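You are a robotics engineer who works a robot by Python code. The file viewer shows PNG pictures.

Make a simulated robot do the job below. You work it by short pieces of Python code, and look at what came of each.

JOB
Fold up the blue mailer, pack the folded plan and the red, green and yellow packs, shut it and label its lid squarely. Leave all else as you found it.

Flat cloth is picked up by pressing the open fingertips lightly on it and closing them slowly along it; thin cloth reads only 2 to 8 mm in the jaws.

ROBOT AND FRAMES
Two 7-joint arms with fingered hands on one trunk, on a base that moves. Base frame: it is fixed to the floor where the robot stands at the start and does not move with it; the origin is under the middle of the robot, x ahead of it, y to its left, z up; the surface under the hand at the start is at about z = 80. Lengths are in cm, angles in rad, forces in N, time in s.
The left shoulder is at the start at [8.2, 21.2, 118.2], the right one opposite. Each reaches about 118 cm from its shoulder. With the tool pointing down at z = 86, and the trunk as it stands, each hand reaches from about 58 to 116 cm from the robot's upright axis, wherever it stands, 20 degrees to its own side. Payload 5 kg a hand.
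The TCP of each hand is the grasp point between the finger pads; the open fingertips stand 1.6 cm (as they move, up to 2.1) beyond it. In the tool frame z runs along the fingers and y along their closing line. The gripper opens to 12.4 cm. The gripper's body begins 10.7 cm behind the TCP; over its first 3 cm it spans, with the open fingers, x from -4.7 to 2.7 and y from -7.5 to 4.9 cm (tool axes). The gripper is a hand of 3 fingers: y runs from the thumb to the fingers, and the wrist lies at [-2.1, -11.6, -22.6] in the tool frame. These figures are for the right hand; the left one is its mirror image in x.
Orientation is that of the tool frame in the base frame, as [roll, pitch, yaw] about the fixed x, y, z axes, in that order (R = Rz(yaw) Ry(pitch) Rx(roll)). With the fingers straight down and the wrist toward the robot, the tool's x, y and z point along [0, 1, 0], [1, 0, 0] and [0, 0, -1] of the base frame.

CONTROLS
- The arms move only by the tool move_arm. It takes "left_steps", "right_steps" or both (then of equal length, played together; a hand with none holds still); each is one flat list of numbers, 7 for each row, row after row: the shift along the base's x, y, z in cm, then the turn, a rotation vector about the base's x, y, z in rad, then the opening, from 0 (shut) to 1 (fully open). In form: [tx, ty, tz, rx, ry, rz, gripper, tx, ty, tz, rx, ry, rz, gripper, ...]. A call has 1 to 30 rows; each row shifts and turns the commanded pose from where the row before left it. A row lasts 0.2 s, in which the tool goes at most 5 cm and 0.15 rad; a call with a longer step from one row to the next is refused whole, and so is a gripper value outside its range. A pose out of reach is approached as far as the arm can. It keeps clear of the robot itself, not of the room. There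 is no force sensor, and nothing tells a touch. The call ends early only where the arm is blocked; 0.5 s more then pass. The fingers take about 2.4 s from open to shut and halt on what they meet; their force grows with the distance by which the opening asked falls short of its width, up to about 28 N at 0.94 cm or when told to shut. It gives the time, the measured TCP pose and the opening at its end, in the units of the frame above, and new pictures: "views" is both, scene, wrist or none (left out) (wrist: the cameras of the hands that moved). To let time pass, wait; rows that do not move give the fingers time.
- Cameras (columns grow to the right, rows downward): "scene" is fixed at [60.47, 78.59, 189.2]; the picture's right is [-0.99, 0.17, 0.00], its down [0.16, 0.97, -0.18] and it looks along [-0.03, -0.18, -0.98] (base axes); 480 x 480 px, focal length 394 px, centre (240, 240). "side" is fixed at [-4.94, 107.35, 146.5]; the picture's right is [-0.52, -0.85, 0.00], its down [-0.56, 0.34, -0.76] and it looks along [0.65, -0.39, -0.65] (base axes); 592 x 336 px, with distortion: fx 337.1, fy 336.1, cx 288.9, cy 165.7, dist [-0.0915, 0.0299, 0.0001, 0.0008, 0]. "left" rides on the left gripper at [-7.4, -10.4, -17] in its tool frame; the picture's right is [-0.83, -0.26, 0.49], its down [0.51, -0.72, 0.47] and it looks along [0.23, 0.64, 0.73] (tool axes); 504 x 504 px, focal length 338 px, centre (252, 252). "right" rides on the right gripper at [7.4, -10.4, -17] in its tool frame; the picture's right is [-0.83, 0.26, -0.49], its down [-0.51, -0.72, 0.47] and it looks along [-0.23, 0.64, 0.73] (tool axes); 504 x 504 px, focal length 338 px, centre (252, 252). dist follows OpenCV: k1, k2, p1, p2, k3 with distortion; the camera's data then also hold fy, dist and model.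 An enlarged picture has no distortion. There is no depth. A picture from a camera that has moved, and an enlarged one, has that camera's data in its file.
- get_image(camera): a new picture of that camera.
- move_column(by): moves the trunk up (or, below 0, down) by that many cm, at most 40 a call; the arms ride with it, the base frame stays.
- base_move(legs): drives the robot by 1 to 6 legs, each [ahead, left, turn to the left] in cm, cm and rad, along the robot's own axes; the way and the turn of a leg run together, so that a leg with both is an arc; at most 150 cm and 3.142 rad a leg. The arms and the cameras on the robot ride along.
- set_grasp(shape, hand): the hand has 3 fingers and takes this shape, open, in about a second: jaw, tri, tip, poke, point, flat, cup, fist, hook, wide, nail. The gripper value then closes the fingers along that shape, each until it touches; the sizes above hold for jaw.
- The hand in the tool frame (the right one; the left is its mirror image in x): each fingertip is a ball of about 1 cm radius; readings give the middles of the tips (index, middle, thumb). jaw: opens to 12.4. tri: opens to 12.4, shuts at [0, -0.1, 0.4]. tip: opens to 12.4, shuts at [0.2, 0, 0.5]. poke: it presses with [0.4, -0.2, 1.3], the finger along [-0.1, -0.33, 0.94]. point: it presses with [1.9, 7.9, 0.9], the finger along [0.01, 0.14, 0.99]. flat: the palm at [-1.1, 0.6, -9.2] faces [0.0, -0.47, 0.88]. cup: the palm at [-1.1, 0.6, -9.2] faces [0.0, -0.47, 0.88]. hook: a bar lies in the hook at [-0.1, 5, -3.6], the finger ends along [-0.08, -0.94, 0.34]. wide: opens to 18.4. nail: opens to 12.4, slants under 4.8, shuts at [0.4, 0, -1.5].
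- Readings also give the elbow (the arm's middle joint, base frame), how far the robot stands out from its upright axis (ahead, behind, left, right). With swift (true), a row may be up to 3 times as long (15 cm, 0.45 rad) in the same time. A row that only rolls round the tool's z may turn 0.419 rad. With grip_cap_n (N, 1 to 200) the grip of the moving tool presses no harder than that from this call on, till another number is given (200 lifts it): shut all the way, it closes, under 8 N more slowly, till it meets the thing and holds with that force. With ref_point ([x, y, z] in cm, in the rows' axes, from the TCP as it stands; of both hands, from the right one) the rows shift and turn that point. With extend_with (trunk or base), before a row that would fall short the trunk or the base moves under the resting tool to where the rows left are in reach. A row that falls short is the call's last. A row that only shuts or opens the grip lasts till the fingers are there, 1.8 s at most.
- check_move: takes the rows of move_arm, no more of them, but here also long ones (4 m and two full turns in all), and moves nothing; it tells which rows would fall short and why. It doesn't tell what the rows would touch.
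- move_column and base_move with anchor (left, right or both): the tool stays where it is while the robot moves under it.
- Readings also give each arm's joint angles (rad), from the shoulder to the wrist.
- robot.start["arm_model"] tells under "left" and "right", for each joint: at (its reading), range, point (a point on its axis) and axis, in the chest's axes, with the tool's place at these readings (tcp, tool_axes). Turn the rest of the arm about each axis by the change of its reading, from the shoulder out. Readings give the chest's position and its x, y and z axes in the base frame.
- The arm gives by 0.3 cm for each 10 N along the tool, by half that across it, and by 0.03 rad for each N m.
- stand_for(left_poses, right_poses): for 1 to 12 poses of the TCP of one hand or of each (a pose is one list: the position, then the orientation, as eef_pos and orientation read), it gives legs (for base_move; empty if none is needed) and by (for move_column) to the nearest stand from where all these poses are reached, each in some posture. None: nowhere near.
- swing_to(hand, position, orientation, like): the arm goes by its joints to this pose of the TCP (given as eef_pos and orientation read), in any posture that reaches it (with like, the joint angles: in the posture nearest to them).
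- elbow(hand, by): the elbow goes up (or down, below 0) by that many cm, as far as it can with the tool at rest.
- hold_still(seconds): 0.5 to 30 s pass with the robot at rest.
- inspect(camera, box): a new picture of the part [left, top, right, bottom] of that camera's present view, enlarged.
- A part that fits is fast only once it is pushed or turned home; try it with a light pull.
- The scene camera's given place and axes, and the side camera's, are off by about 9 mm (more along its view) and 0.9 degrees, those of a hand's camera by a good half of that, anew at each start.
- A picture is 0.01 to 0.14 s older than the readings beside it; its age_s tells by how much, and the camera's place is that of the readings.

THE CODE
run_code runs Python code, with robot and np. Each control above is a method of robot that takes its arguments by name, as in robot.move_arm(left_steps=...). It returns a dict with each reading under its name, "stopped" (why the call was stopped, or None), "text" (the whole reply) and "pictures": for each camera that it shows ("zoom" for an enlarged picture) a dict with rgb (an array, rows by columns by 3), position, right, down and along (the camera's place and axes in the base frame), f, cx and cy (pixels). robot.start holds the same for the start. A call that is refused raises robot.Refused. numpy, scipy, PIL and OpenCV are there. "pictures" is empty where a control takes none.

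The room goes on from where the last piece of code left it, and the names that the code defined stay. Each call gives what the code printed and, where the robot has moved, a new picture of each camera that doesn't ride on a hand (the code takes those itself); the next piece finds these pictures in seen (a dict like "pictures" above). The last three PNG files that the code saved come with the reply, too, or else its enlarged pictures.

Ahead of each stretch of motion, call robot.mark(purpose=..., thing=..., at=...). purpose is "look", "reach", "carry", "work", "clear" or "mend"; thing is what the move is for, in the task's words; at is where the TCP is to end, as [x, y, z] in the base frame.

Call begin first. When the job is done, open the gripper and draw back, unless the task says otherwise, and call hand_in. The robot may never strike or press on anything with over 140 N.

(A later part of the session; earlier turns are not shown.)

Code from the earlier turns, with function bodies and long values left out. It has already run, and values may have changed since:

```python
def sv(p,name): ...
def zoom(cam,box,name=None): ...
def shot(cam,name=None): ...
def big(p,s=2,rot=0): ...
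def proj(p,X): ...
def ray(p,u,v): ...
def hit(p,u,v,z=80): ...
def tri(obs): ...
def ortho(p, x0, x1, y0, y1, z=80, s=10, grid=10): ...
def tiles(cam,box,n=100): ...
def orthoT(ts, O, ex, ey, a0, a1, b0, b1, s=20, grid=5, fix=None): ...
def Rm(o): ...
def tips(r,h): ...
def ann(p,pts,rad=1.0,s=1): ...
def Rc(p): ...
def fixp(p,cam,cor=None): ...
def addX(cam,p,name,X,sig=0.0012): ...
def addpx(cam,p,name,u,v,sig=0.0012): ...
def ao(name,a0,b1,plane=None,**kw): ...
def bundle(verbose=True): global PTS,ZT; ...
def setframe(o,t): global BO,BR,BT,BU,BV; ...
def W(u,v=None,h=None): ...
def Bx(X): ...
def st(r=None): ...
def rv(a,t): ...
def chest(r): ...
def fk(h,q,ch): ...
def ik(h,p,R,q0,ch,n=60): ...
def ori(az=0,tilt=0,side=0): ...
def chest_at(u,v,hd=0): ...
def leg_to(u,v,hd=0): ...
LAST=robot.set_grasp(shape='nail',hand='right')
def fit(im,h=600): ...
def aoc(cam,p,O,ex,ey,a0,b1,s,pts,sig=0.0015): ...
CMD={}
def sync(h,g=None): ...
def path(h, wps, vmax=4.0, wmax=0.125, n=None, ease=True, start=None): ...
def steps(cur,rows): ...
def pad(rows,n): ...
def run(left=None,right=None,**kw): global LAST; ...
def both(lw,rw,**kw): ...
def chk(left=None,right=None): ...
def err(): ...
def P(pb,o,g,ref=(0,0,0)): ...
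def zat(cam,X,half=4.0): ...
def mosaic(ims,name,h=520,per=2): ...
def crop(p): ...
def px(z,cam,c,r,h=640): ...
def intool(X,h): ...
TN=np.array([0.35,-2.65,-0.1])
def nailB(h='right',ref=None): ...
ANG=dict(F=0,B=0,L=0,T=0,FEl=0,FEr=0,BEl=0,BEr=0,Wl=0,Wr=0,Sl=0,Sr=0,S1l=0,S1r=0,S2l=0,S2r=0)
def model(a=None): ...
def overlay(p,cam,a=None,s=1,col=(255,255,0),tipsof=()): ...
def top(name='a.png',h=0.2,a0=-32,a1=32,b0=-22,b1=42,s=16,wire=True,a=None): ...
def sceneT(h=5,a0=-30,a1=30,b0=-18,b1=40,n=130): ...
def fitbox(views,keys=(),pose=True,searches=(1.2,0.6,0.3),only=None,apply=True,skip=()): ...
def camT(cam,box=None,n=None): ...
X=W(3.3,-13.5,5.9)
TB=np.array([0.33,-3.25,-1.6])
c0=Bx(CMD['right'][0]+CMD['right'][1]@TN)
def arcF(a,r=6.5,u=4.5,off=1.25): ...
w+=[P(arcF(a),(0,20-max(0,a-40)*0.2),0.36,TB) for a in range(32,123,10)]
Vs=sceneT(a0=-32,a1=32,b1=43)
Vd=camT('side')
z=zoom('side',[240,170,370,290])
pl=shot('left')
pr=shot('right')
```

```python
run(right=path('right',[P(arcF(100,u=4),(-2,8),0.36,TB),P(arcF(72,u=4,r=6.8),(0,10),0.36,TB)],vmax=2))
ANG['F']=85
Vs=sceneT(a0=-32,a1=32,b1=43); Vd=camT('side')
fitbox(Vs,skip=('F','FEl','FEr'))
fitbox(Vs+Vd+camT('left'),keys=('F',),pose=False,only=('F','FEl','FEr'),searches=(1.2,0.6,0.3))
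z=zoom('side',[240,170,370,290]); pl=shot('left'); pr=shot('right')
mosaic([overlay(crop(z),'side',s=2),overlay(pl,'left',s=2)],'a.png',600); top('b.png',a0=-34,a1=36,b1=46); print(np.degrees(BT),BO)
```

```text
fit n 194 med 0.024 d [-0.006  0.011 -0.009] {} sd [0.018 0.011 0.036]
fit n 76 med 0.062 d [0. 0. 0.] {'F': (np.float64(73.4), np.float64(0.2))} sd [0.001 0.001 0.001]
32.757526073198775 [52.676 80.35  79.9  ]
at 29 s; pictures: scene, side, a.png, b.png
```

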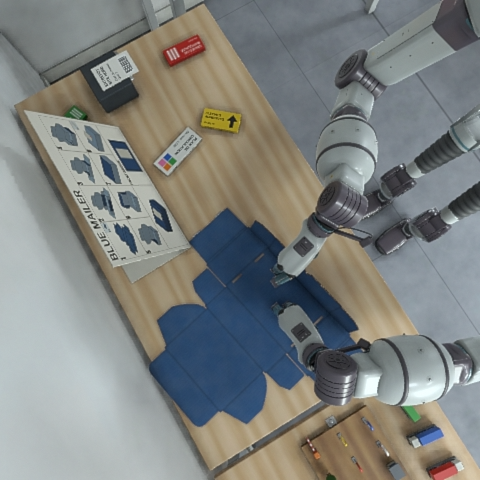

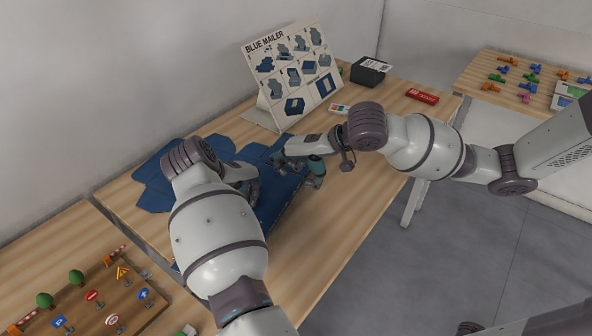

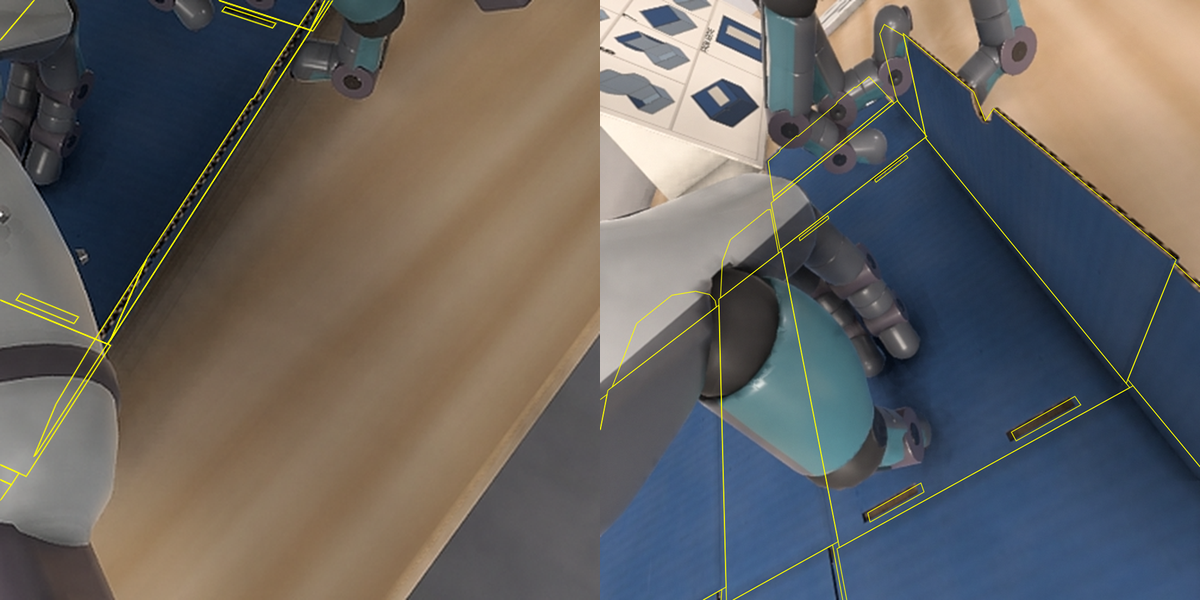

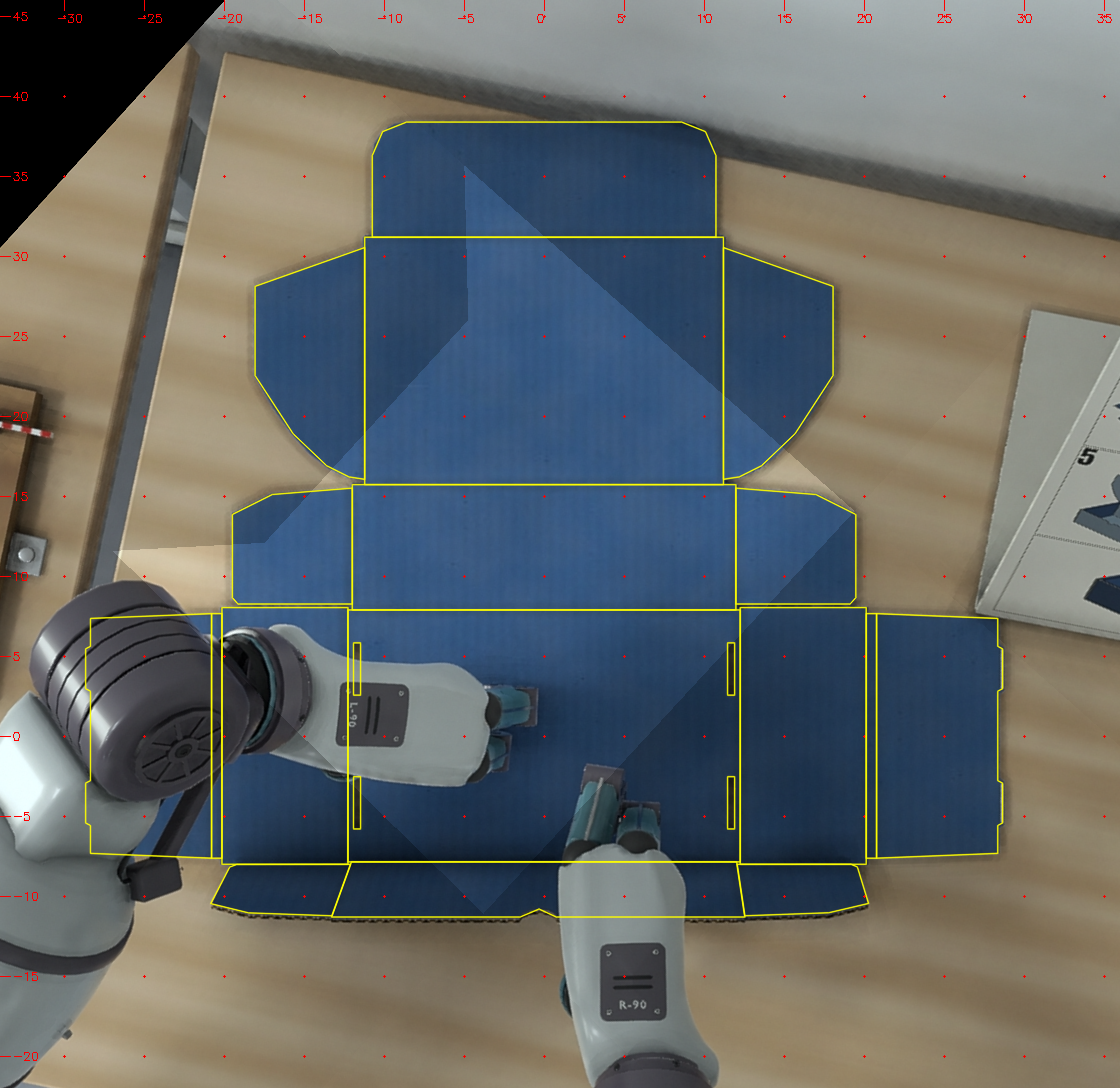

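```python
T=tips(LAST,'left'); X=T[0]+[0,0,2.5]
za=crop(zat('side',X,6)); zb=zat('right',X,6); zc=zat('left',X,5); zd_=zat('scene',PTS['bdL'],6)
mosaic([ann(fixp(za,'side'),T,s=2),ann(fixp(zb,'right'),T),ann(fixp(zc,'left'),T),ann(fixp(zd_,'scene'),[PTS['bdL']],0.15)],'a.png',640)
print(LAST['left_fingertips'])
```

```text
[[-0.72, 2.38, 0.49], [1.53, 2.48, 0.5], [0.33, -2.5, 0.36]]
at 29 s; pictures: a.png
```

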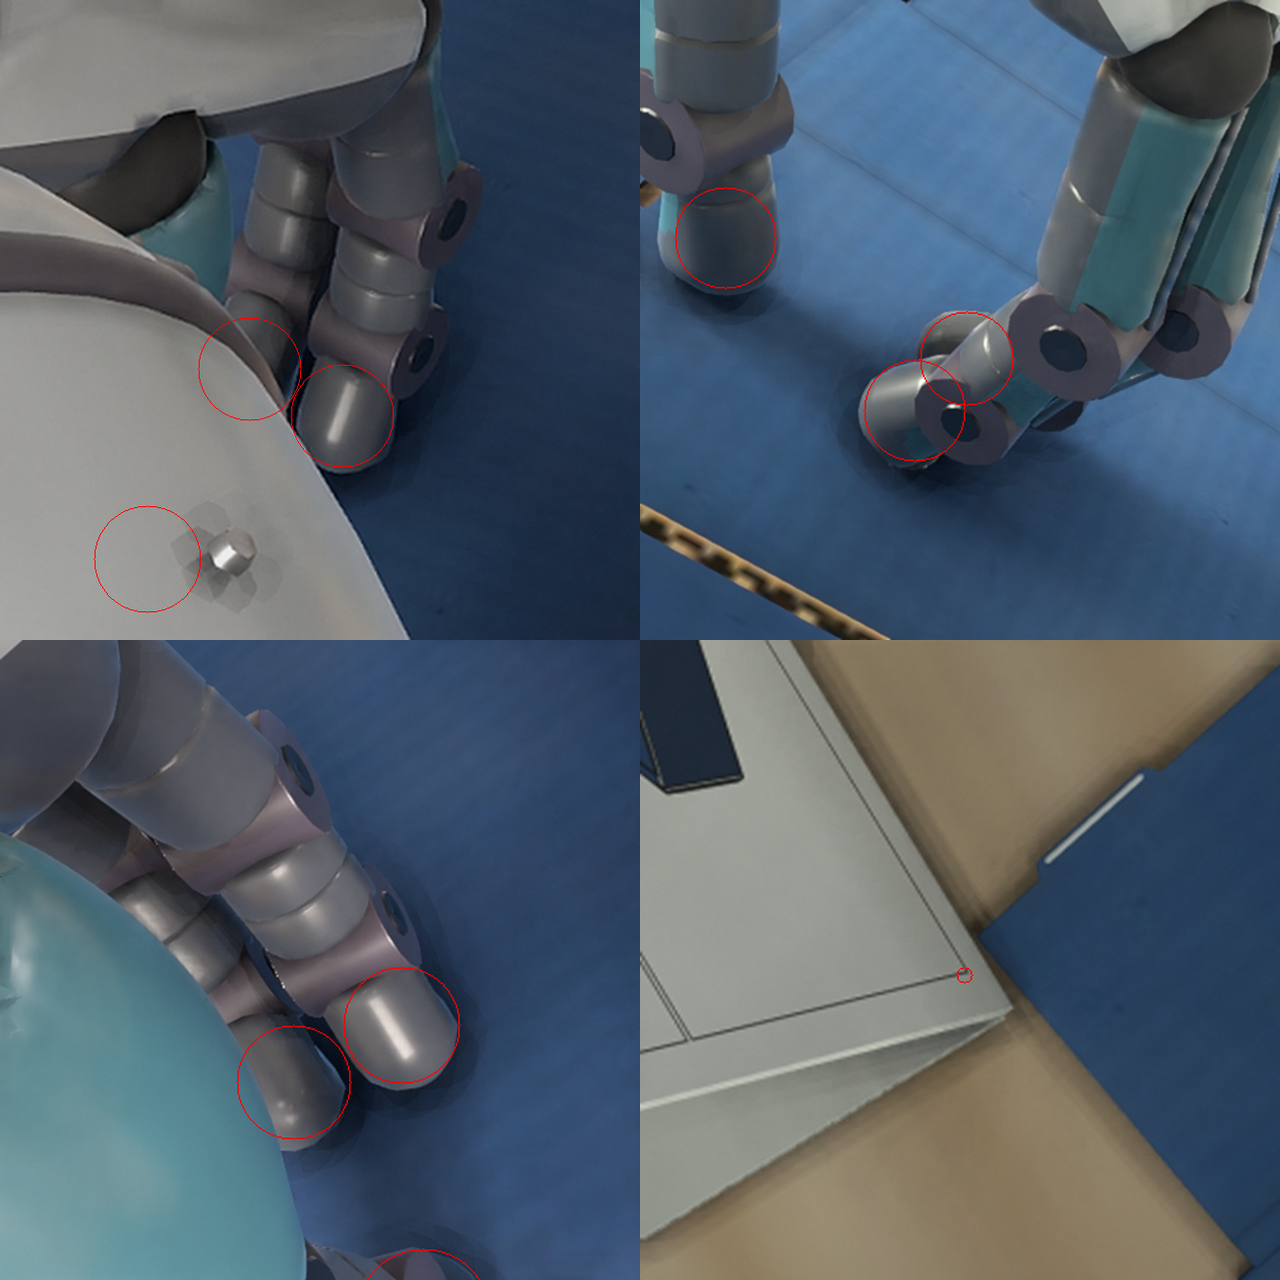

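```python
for n,o in dict(dip=[px(za,'side',421,353),px(zb,'right',320,422),px(zc,'left',396,275)],
   pip=[px(za,'side',455,219),px(zb,'right',423,348),px(zc,'left',294,131)],
   ball=[px(za,'side',345,422),px(zb,'right',269,413),px(zc,'left',402,391)]).items():
    X,e=tri(o); print(n,'tool',intool(X,'left'),'B',Bx(X),np.round(e,2))
```

```text
dip tool [-1.83   3.397 -0.908] B [-3.715 -1.078  2.934] [0.1  0.03 0.09]
pip tool [-2.119  4.321 -3.938] B [-2.819 -1.444  5.964] [0.15 0.04 0.14]
ball tool [-0.725  2.34   0.622] B [-4.69   0.105  1.408] [0.07 0.02 0.07]
at 29 s; pictures: none, as the robot has not moved
```

```python
OLD=(np.array([50.2,79.35,79.9]),np.radians(23.7))
def OW(u,v,h=0):
    t=OLD[1]; return OLD[0]+u*np.array([np.sin(t),-np.cos(t),0])+v*np.array([np.cos(t),np.sin(t),0])+[0,0,h]
def OB(X):
    t=OLD[1]; d=np.array(X)-OLD[0]; return np.array([d@[np.sin(t),-np.cos(t),0],d@[np.cos(t),np.sin(t),0],d[2]])
class frame:
    def __init__(s,o,t): s.o=o; s.t=t
    def __enter__(s): s.k=(BO.copy(),BT); setframe(s.o,s.t); BO[2]=79.9
    def __exit__(s,*a): setframe(*s.k); BO[2]=79.9
TG=(OW(3,-8),np.radians(23.0))
c=CMD['right']
with frame(*TG): rend=P((14,26,9),(0,-6),0.36)
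rw=[(c[0]+[0,0,5],c[1],0.36),P((10,4,14),(-4,2),0.36),rend]
lw=[(CMD['left'][0]+[0,0,2],CMD['left'][1],0.3),P((-9,-3,5),(-90,0,15),0.9)]
mv=both(lw,rw); chk(**mv)
robot.mark(purpose='mend',thing='blue mailer: better hold on its base',at=lw[-1][0].tolist())
run(**mv)
LAST=robot.set_grasp(shape='wide',hand='left'); CMD['left']=(CMD['left'][0],CMD['left'][1],1.0)
st(); print(LAST['left_fingertips']); err()
T=tips(LAST,'left')
mosaic([shot('left')['rgb'],shot('right')['rgb']],'a.png',600)
```

```text
every row is in reach
left fingertips at the last pose, as now bent (base frame): [[46.1, 83.9, 84.2], [48.0, 85.0, 84.8], [44.3, 88.6, 84.7]]
right fingertips at the last pose, as now bent (base frame): [[76.6, 72.3, 90.0], [74.3, 69.7, 94.6], [70.7, 69.7, 90.9]]
l tcpB [-8.926 -2.932  4.96 ] gap 18.33 wide q [ 0.763  0.531 -0.553  1.855  0.974 -1.271 -0.822] elbB [-50.536 -37.257  15.09 ]
   tipsB [[1.06, -4.16, 6.45], [1.09, -1.76, 6.94], [-19.2, -3.51, 6.87]]
r tcpB [19.315 12.501  8.98 ] gap 4.4 nail q [ 1.033  0.281 -0.436  1.401  0.326 -1.443  0.363] elbB [ 27.319 -38.489  18.79 ]
   tipsB [[19.59, 15.84, 10.07], [20.57, 12.46, 14.72], [18.52, 9.55, 10.88]]
t 32.6 stopped None trunk [-50.6, 5.7] base [-11.93, 52.01, 0.401]
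[[-0.83, 9.98, -1.78], [1.62, 10.02, -1.63], [-0.02, -10.28, -1.97]]
l meas-cmd B [ 0.074  0.068 -0.04 ] rot [0.183 0.088 0.211]
r meas-cmd B [-0.093  0.245 -0.02 ] rot [ 0.214 -0.153  0.274]
at 33 s; pictures: scene, side, a.png
```

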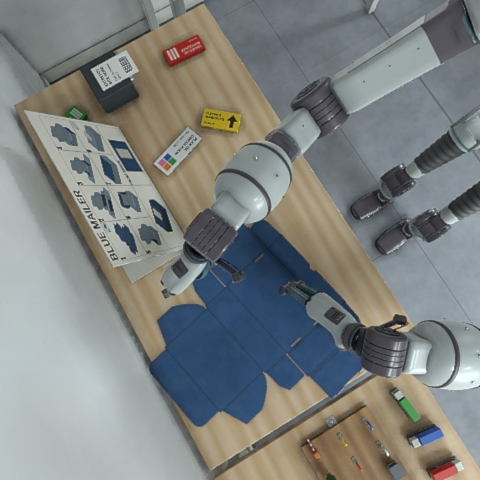

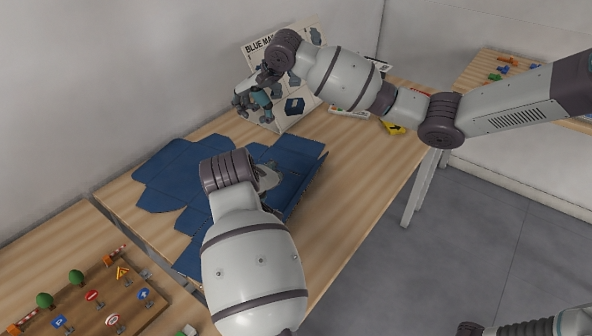

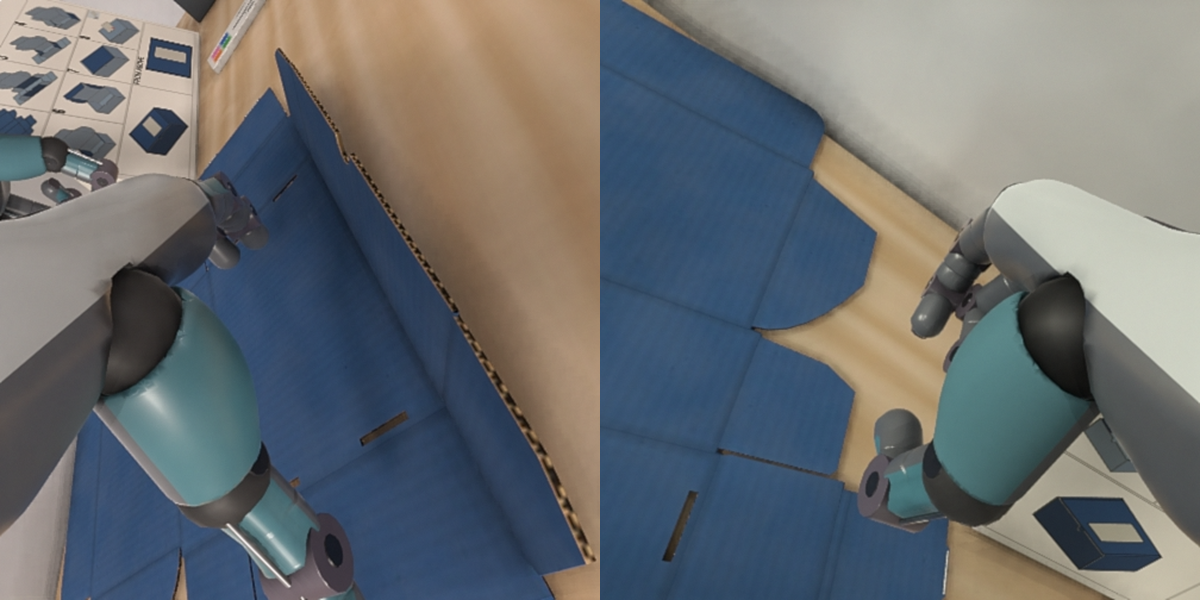

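```python
LH=((-9,-3.2,-0.9),(-90,0.8,15))
robot.mark(purpose='reach',thing='blue mailer: base',at=W(LH[0]).tolist())
run(left=path('left',[P(*LH,1.0)],vmax=2.2)); st(); err(); print(LAST['left_fingertips'])
```

```text
l tcpB [-8.781 -3.335 -0.52 ] gap 18.42 wide q [ 0.707  0.513 -0.565  1.784  0.955 -1.183 -0.894] elbB [-49.783 -39.358  13.79 ]
   tipsB [[1.45, -4.57, 1.27], [1.37, -2.19, 1.76], [-19.26, -3.92, 1.41]]
r tcpB [19.297 12.417  8.96 ] gap 4.4 nail q [ 1.031  0.281 -0.436  1.4    0.326 -1.44   0.363] elbB [ 27.387 -38.771  18.85 ]
   tipsB [[19.57, 15.75, 10.05], [20.57, 12.37, 14.7], [18.51, 9.46, 10.87]]
t 33.9 stopped None trunk [-50.6, 5.7] base [-11.93, 52.0, 0.399]
l meas-cmd B [ 0.219 -0.135  0.38 ] rot [0.126 0.27  0.275]
r meas-cmd B [-0.111  0.162 -0.04 ] rot [ 0.233 -0.04   0.274]
[[-0.8, 10.24, -1.97], [1.63, 10.18, -1.82], [0.01, -10.46, -2.1]]
at 34 s; pictures: scene, side
```

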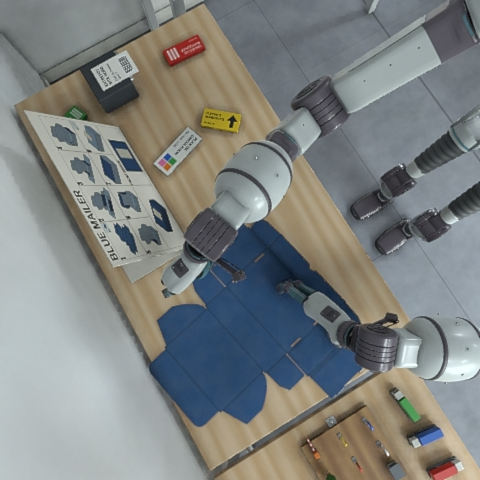

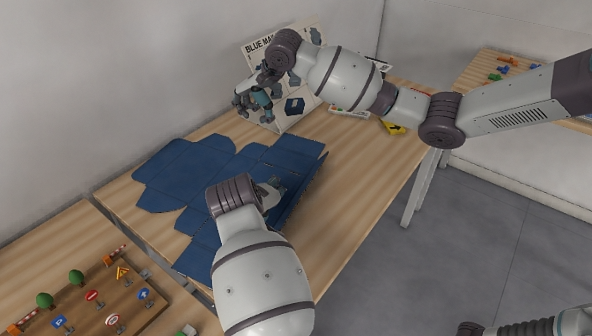

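```python
with frame(*TG): e=P(*LH,1.0)
robot.mark(purpose='mend',thing='blue mailer: draw it clear of the board and wall',at=e[0].tolist())
run(left=path('left',[e],vmax=1.8,wmax=0.03)); 
l0=Bx(CMD['left'][0])
setframe(*TG); BO[2]=79.9; ANG['F']=72
Vs=sceneT(a0=-32,a1=32,b1=43)
fitbox(Vs,skip=('F','FEl','FEr'),searches=(3,2,1.2,0.6,0.3)); st(); err(); print(OB(BO),np.degrees(BT))
top('a.png',a0=-34,a1=36,b1=50)
```

```text
fit n 188 med 0.021 d [-0.885  2.889  6.354] {} sd [0.017 0.012 0.039]
l tcpB [-8.717 -5.015 -0.56 ] gap 18.42 wide q [ 0.614  0.581 -0.607  1.96   0.998 -1.199 -0.939] elbB [-51.818 -38.139  13.54 ]
   tipsB [[1.15, -7.45, 1.22], [1.49, -4.95, 1.76], [-19.05, -4.44, 1.24]]
r tcpB [17.231 21.477  8.92 ] gap 4.4 nail q [ 1.031  0.281 -0.436  1.401  0.326 -1.442  0.363] elbB [ 28.346 -29.14   18.85 ]
   tipsB [[17.31, 24.82, 10.01], [18.5, 21.51, 14.66], [16.62, 18.48, 10.83]]
t 35.8 stopped None trunk [-50.6, 5.7] base [-11.93, 52.01, 0.401]
l meas-cmd B [0.022 0.138 0.34 ] rot [0.189 0.029 0.576]
r meas-cmd B [-0.12   0.155 -0.08 ] rot [ 0.235 -0.026  0.274]
[ 2.15  -5.101  0.   ] 29.353750024998327
at 36 s; pictures: scene, side, a.png
```

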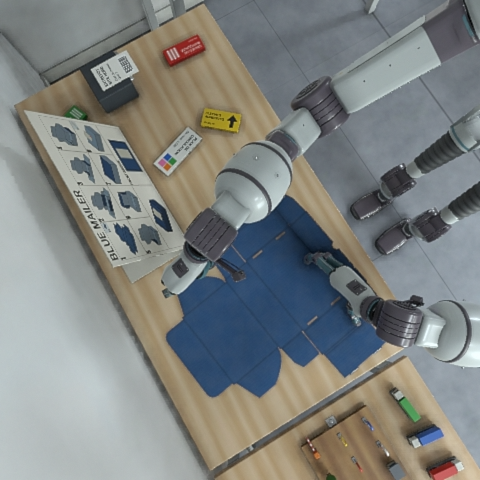

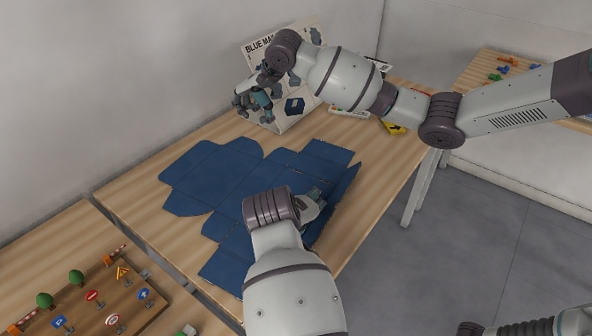

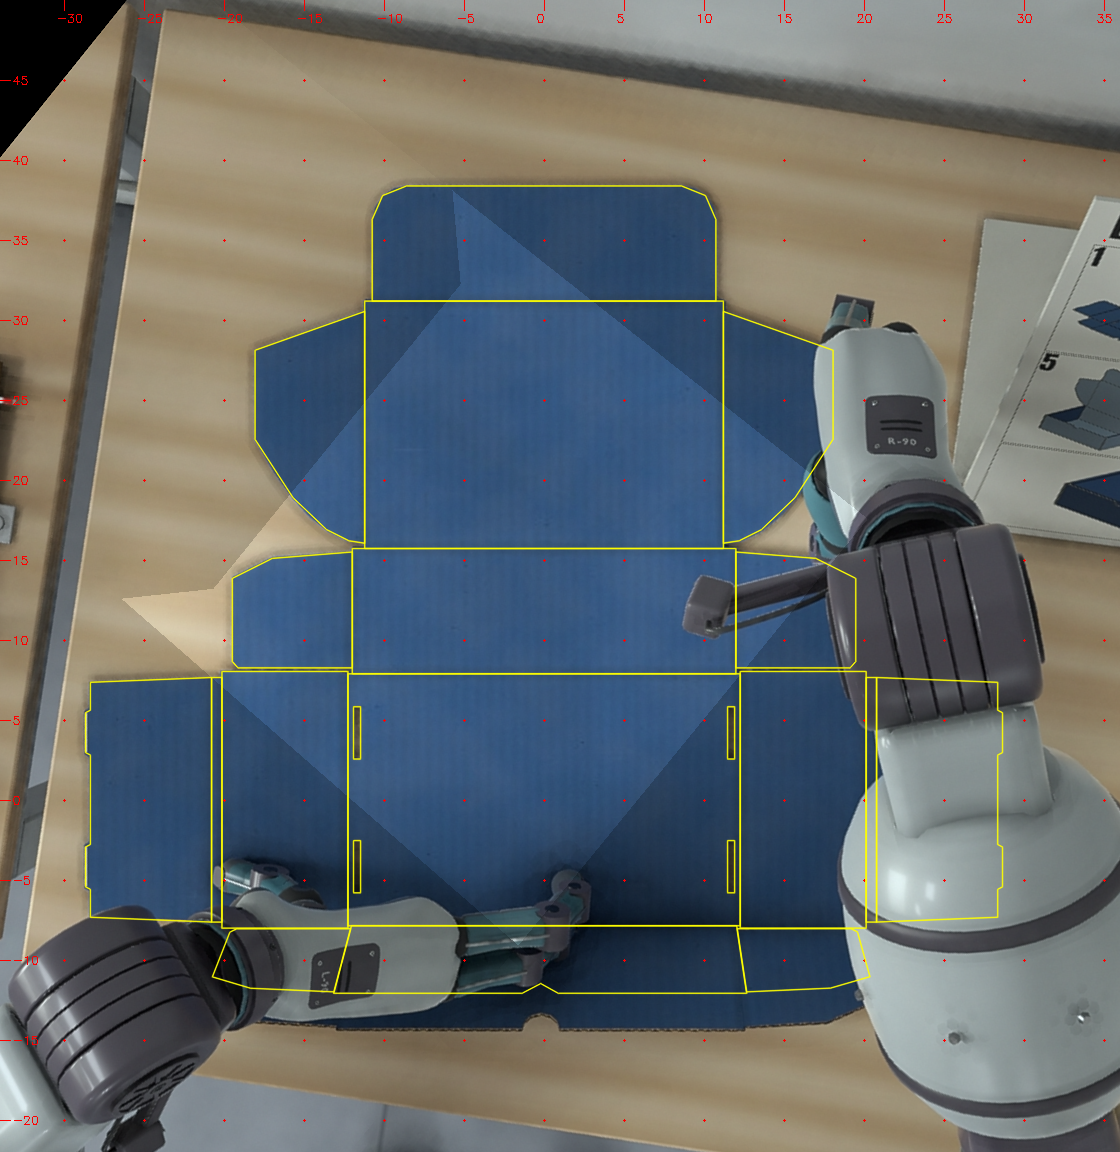

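```python
INB=np.array([0.3,2.3,-0.25])
RW0=ori(-17,-6)
nrm=np.array([0.334,0.943,0]); E0=np.array([14.0,29.57,0])
robot.mark(purpose='reach',thing='lid of the mailer',at=W(14,28,0).tolist())
w=[P(E0+1.2*nrm+[0,0,2.5],RW0,0.36,INB),P(E0+1.2*nrm+[0,0,-0.55],RW0,0.36,INB)]
rows=path('right',w,vmax=2.5); chk(right=rows)
run(right=rows); st(); err(); print(nailB('right',INB),LAST['right_fingertips'])
X=W(E0+[0,0,0.7])
mosaic([crop(zat('side',X,5))['rgb'],zat('right',X,3)['rgb'],zat('scene',X,7)['rgb']],'b.png',600,3)
```

```text
every row is in reach
right fingertips at the last pose, as now bent (base frame): [[81.3, 78.1, 80.4], [78.6, 75.9, 85.1], [75.0, 76.8, 81.3]]
l tcpB [-8.766 -5.102 -0.52 ] gap 18.36 wide q [ 0.613  0.581 -0.607  1.958  1.004 -1.197 -0.944] elbB [-51.818 -38.139  13.54 ]
   tipsB [[1.17, -7.56, 1.22], [1.45, -5.1, 1.79], [-19.09, -4.48, 1.29]]
r tcpB [14.026 28.672 -0.24 ] gap 4.42 nail q [ 1.124  0.127 -0.489  0.991  0.155 -1.215  0.543] elbB [ 21.534 -24.564  21.19 ]
   tipsB [[14.6, 31.97, 1.03], [15.26, 28.46, 5.51], [12.87, 25.84, 1.66]]
t 37.7 stopped None trunk [-50.6, 5.7] base [-11.93, 52.01, 0.399]
l meas-cmd B [-0.027  0.051  0.38 ] rot [0.309 0.071 0.248]
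r meas-cmd B [0.015 0.27  0.318] rot [ 0.286 -0.266  0.321]
[14.403 30.974 -0.219] [[0.39, 3.18, -1.59], [-1.26, -0.41, -5.73], [0.29, -3.22, -1.59]]
at 38 s; pictures: scene, side, b.png
```

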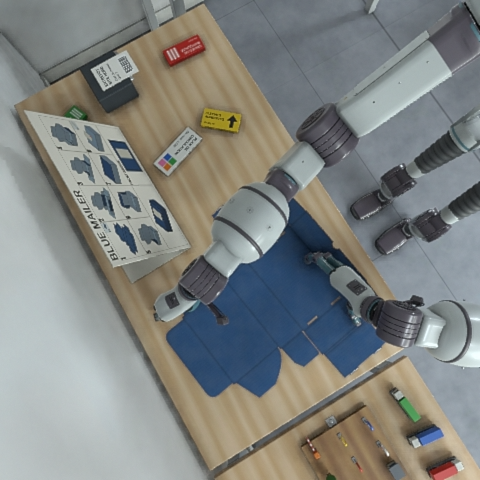

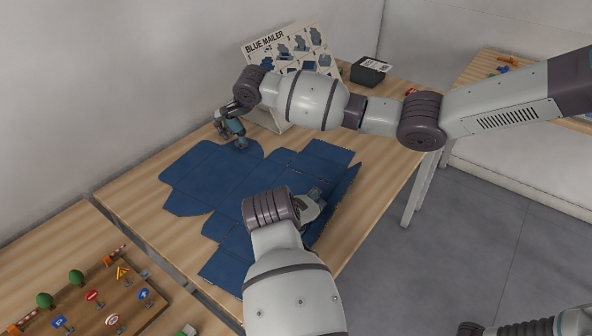

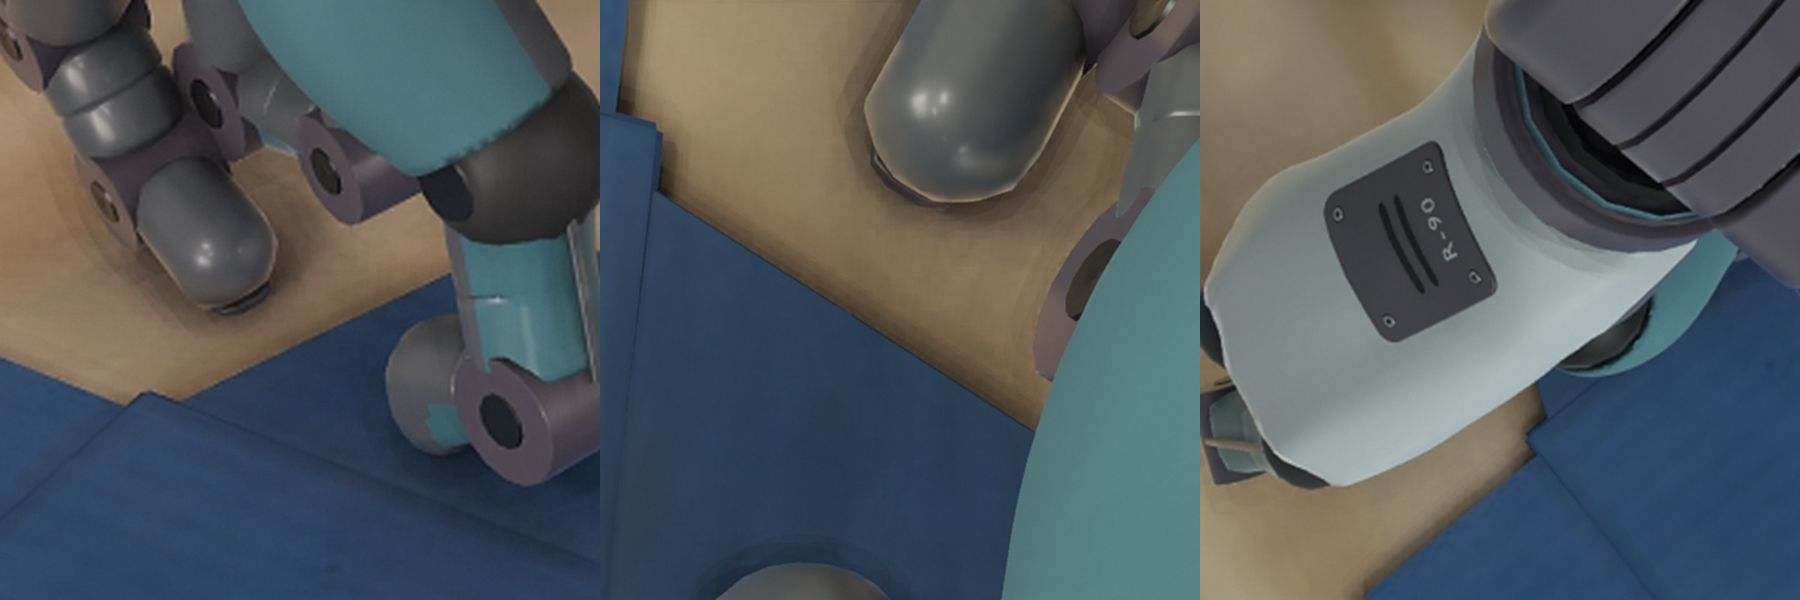

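```python
z=zat('right',X,3); q=fixp(z,'right'); k=z['rgb'].shape[0]/600
n_=Bx(hit(q,297*k,197*k,79.9+0.05)); e1=Bx(hit(q,100*k,218*k,79.9+.15)); e2=Bx(hit(q,400*k,410*k,79.9+.15))
gap=(n_-(e1+e2)/2)@nrm; print(n_,e1,e2,gap)
robot.mark(purpose='work',thing='lid and back wall of the mailer',at=W(14,27,0).tolist())
E1=E0+(1.2-gap-0.5)*nrm
run(right=path('right',[P(E1+[0,0,-0.48],RW0,0.36,INB)],vmax=0.6)); err(); print(nailB('right',INB),LAST['right_fingertips'])
mosaic([crop(zat('side',X,3))['rgb'],zat('right',X,2.5)['rgb']],'b.png',600,3)
fitbox(sceneT(a0=-32,a1=32,b1=43),skip=('F','FEl','FEr'),apply=False)
```

```text
[14.255 31.015  0.05 ] [11.964 30.202  0.15 ] [15.523 28.915  0.15 ] 1.5447416300974117
l meas-cmd B [-0.04   0.047  0.36 ] rot [0.132 0.034 0.175]
r meas-cmd B [-0.007  0.415  0.518] rot [ 0.868 -0.323  0.321]
[13.698 29.19   0.075] [[0.37, 3.27, -1.42], [-1.26, -0.41, -5.73], [0.29, -3.22, -1.59]]
fit n 193 med 0.024 d [-0.002 -0.087 -0.152] {} sd [0.017 0.012 0.038]
at 39 s; pictures: scene, side, b.png
```

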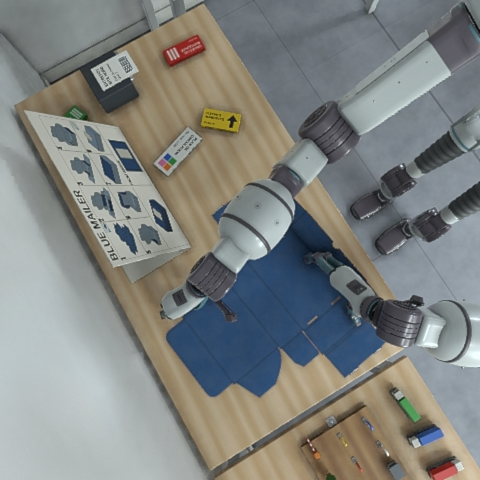

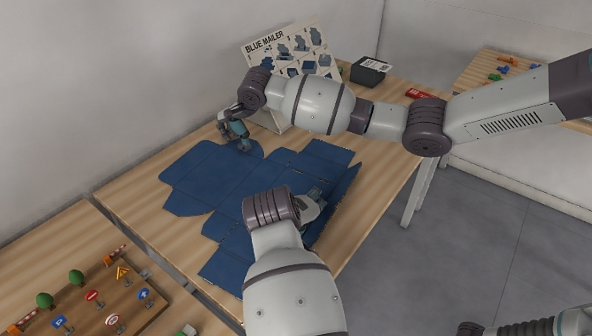

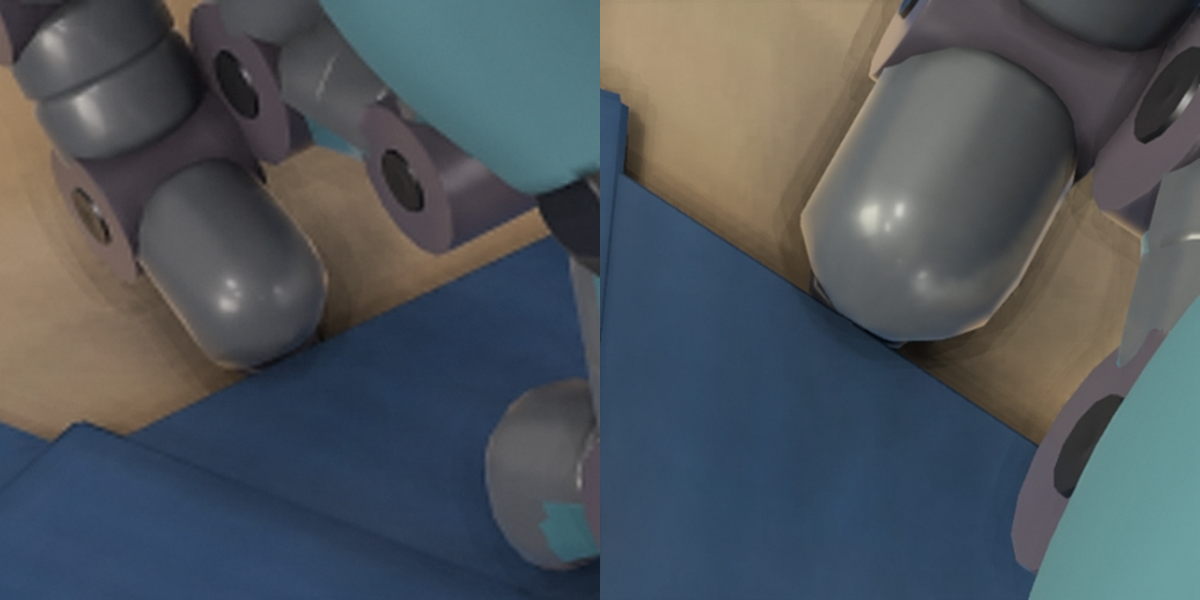

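```python
SEAT=np.array([0.3,2.3,-0.55])
rc=E1[1]-7.88+0.1
def lidpose(chi,lam):
    r=rc*(1-0.1155*np.radians(lam)**2); c=np.radians(chi); d=chi+0.36*lam
    R=BR@rv([1,0,0],np.radians(0.75*d))@BR.T@RW0
    return P((E1[0],7.88+r*np.cos(c),0.05+r*np.sin(c)),R,0.36,SEAT)
rows=[lidpose(c,l) for c,l in((0,2),(1,5),(2.5,8),(4.5,11),(7,13),(10,15),(14,17),(18,19),(22,21),(25,22))]
run(right=rows); err(); print(nailB('right',SEAT),LAST['right_fingertips'])
X=W(nailB('right',SEAT))
mosaic([zoom('side',[150,90,330,230])['rgb'],zat('right',X,4)['rgb']],'b.png',600,3)
```

```text
l meas-cmd B [-0.038  0.012  0.35 ] rot [0.132 0.034 0.061]
r meas-cmd B [-0.204  0.254 -0.109] rot [ 0.03   0.085 -0.01 ]
[13.516 26.836  8.662] [[0.33, 3.17, -1.41], [-1.26, -0.41, -5.73], [0.29, -3.22, -1.59]]
at 41 s; pictures: scene, side, b.png
```

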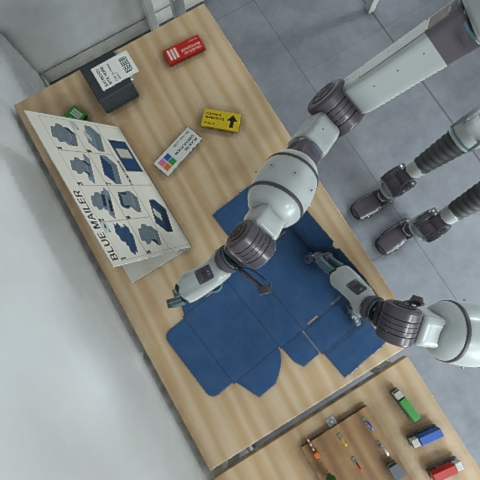

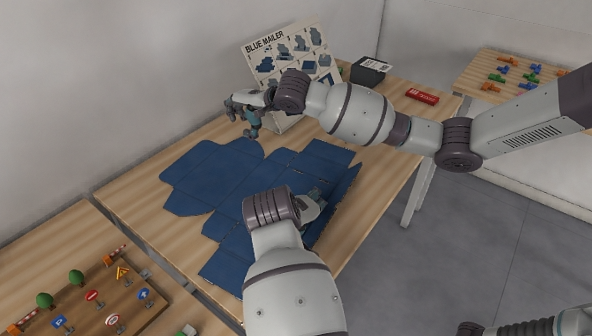

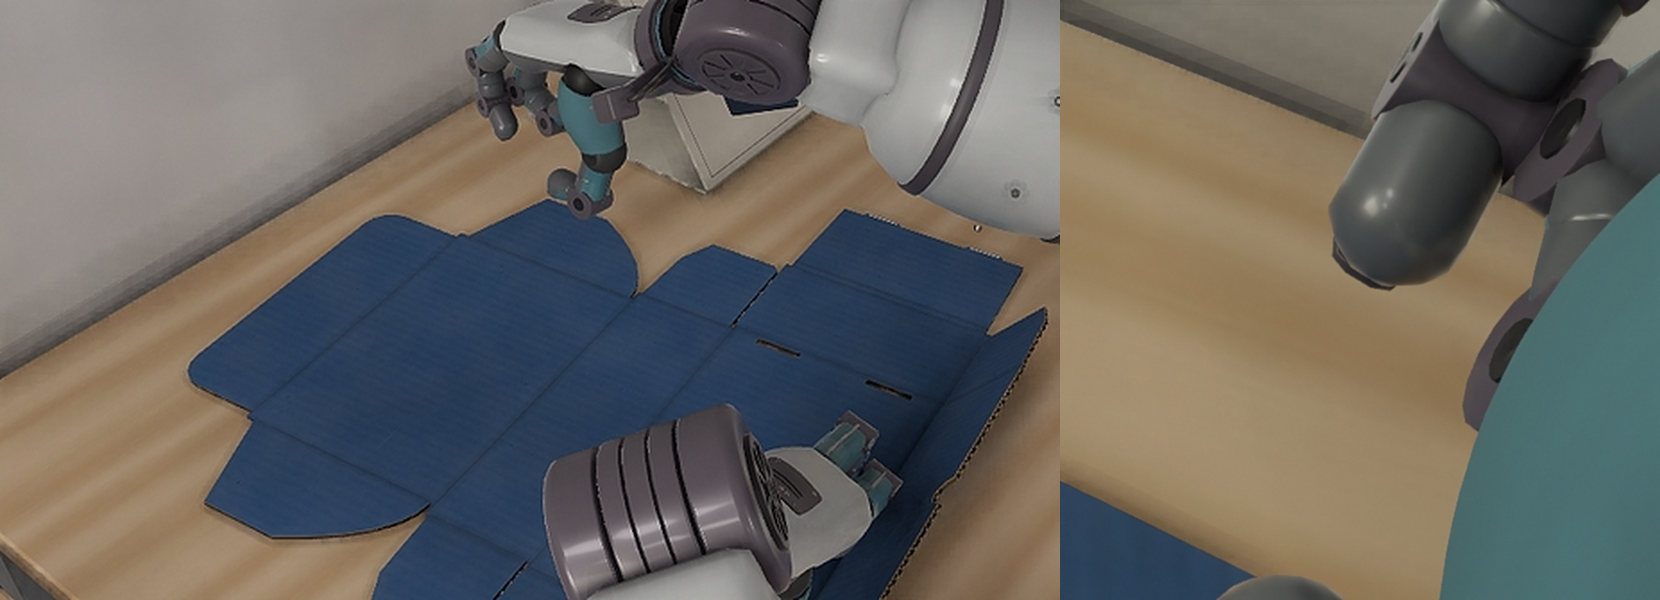

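```python
Vs=sceneT(a0=-32,a1=32,b1=43); Vd=camT('side')
fitbox(Vs,skip=('F','FEl','FEr'))
fitbox(Vs+Vd,keys=('B','L','Wr','Wl','T'),pose=False,skip=('F','FEl','FEr'),apply=False)
ANG['F']=50
fitbox(Vs+Vd,keys=('F',),pose=False,only=('F','FEl','FEr'))
T=tips(LAST,'right')
za=crop(zat('side',T[0],3.5)); zb=zat('right',T[0],3); zc=zat('left',T[0],4)
mosaic([ann(fixp(za,'side'),T,s=2),ann(fixp(zb,'right'),T),ann(fixp(zc,'left'),T)],'a.png',600,3)
```

```text
fit n 214 med 0.027 d [ 0.02  -0.162 -0.329] {} sd [0.016 0.011 0.033]
fit n 377 med 0.032 d [ 0.001 -0.    -0.   ] {'B': (np.float64(1.3), np.float64(0.3)), 'L': (np.float64(-1.7), np.float64(0.5)), 'Wr': (np.float64(-0.0), np.float64(0.9)), 'Wl': (np.float64(0.1), np.float64(0.6)), 'T': (np.float64(0.3), np.float64(0.6))} sd [0.001 0.001 0.001]
fit n 90 med 0.015 d [-0.  0. -0.] {'F': (np.float64(52.6), np.float64(0.1))} sd [0.001 0.001 0.001]
at 41 s; pictures: a.png
```

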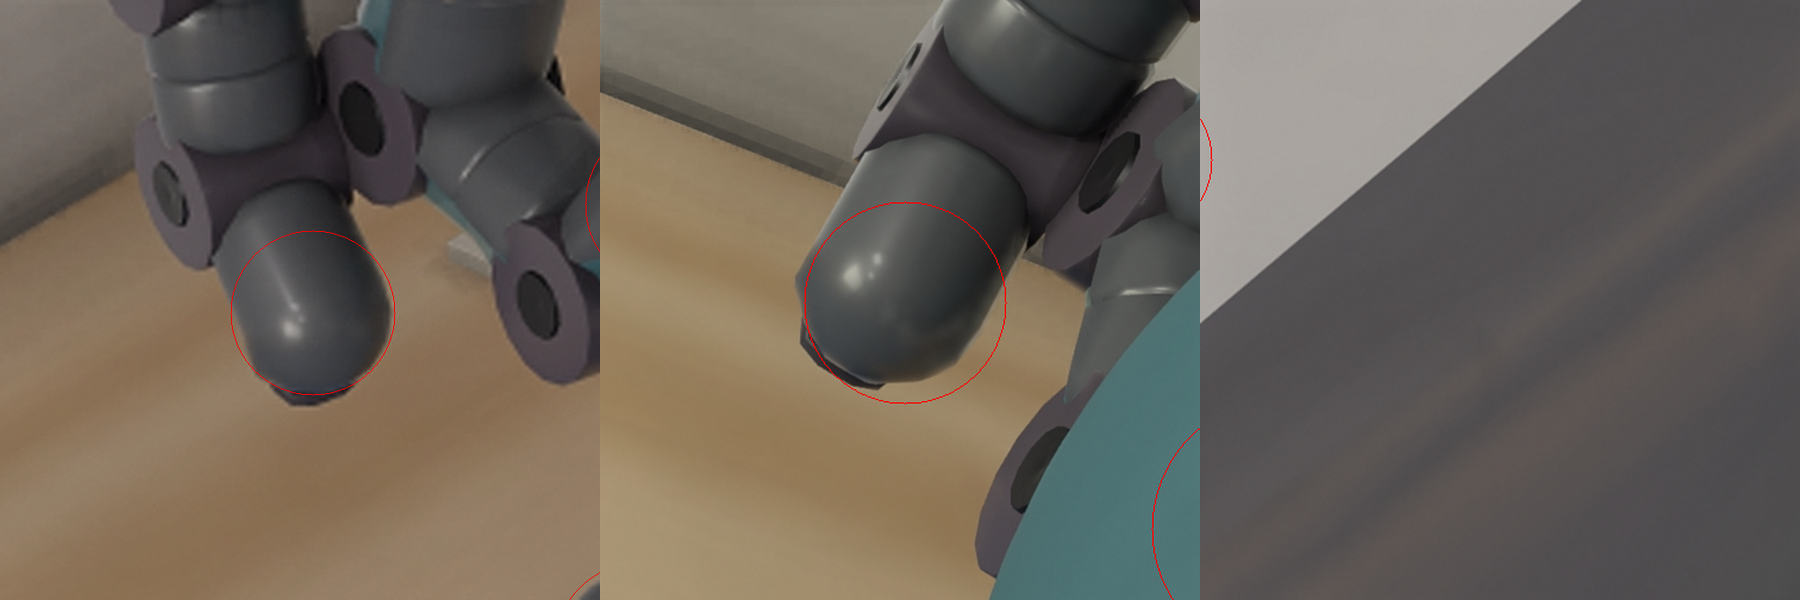

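```python
robot.mark(purpose='mend',thing='lid of the mailer',at=W(14,28,2).tolist())
run(right=path('right',[P((14,28.2,3.2),(-17,-10),0.5)],vmax=2.5)); print(LAST['right_fingertips'],LAST['right_finger_gap'])
T=tips(LAST,'right')
za=crop(zat('side',(T[0]+T[2])/2,7)); zb=zat('right',T[0],4); zc=zat('right',T[2],4)
mosaic([ann(fixp(za,'side'),T,s=2),ann(fixp(zb,'right'),T)],'a.png',640,3)
```

```text
[[0.12, 4.13, -0.32], [-1.26, -0.41, -5.73], [0.09, -4.07, -0.59]] 6.15
at 43 s; pictures: scene, side, a.png
```

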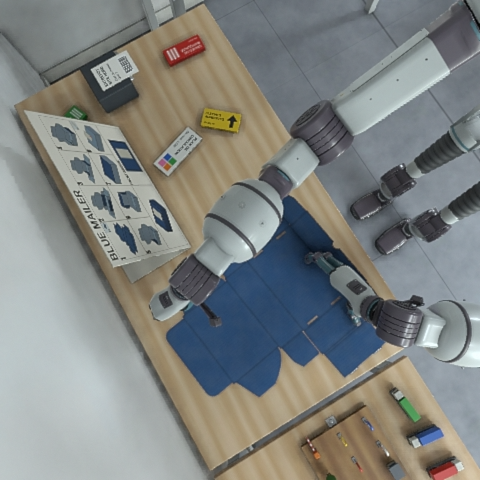

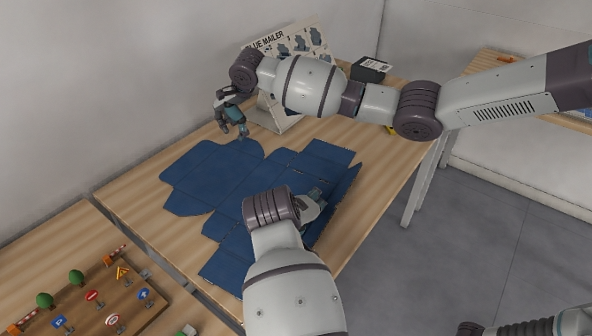

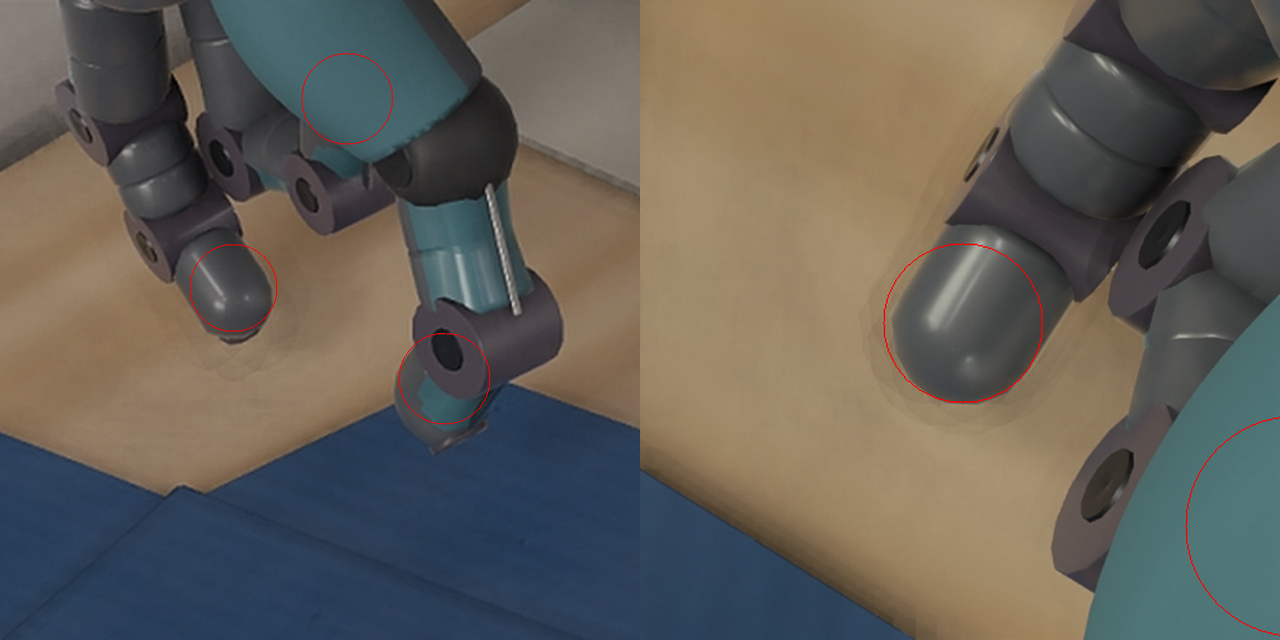

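```python
for n,o in dict(dip=[px(za,'side',146,245),px(zb,'right',341,155)],ball=[px(za,'side',231,294),px(zb,'right',326,328)]).items():
    X,e=tri(o); print(n,'tool',intool(X,'right'),np.round(e,2))
# rays against the finger's own plane
def onplane(z,cam,c,r,x,h='right',H=640):
    q,u,v=px(z,cam,c,r,H); d=ray(q,u,v)@Rm(LAST[h+'_orientation']); o=intool(q['position'],h); return o+d*(x-o[0])/d[0]
print('dip',onplane(za,'side',146,245,1.35),onplane(zb,'right',341,155,1.35),'ball',onplane(za,'side',231,294,0.15),'nail',onplane(za,'side',241,341,0.15),'pip',onplane(za,'side',78,124,1.6))
print('thumb ip',onplane(za,'side',446,349,1.5),'nail',onplane(za,'side',436,450,0.7))
```

```text
dip tool [ 0.99   5.896 -1.275] [0.07 0.07]
ball tool [ 0.001  4.362 -0.04 ] [0.08 0.08]
dip [ 1.35   5.352 -1.596] [ 1.35   4.816 -2.311] ball [ 0.15   4.253 -0.123] nail [0.15  4.345 1.133] pip [ 1.6    6.557 -4.419]
thumb ip [ 1.5   -6.81  -2.833] nail [ 0.7   -4.097  0.917]
at 43 s; pictures: none, as the robot has not moved
```

```python
IN2=np.array([0.12,4.1,1.1]); RW0=ori(-17,-18); G2=0.5
w=[P(E0+0.8*nrm+[0,0,0.8],RW0,G2,IN2),P(E0+0.7*nrm+[0,0,-0.5],RW0,G2,IN2)]
rows=path('right',w,vmax=1.5); chk(right=rows)
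run(right=rows); err(); print(nailB('right',IN2),LAST['right_fingertips'],LAST['right_joint angles'])
X=W(E0+[0,0,0.5]); z1=crop(zat('side',X,3)); z2=zat('right',X,2.5)
mosaic([z1['rgb'],z2['rgb']],'b.png',600,3)
```

```text
every row is in reach
right fingertips at the last pose, as now bent (base frame): [[80.2, 77.6, 80.8], [77.9, 75.7, 87.3], [72.6, 76.0, 83.5]]
l meas-cmd B [-0.029  0.006  0.36 ] rot [0.246 0.023 0.061]
r meas-cmd B [0.133 0.309 0.287] rot [0.208 0.176 0.076]
[14.355 30.549 -0.203] [[0.15, 3.98, -0.47], [-1.26, -0.41, -5.73], [0.09, -4.07, -0.59]] [1.216, 0.113, -0.478, 0.894, 0.286, -1.398, 0.487]
at 44 s; pictures: scene, side, b.png
```

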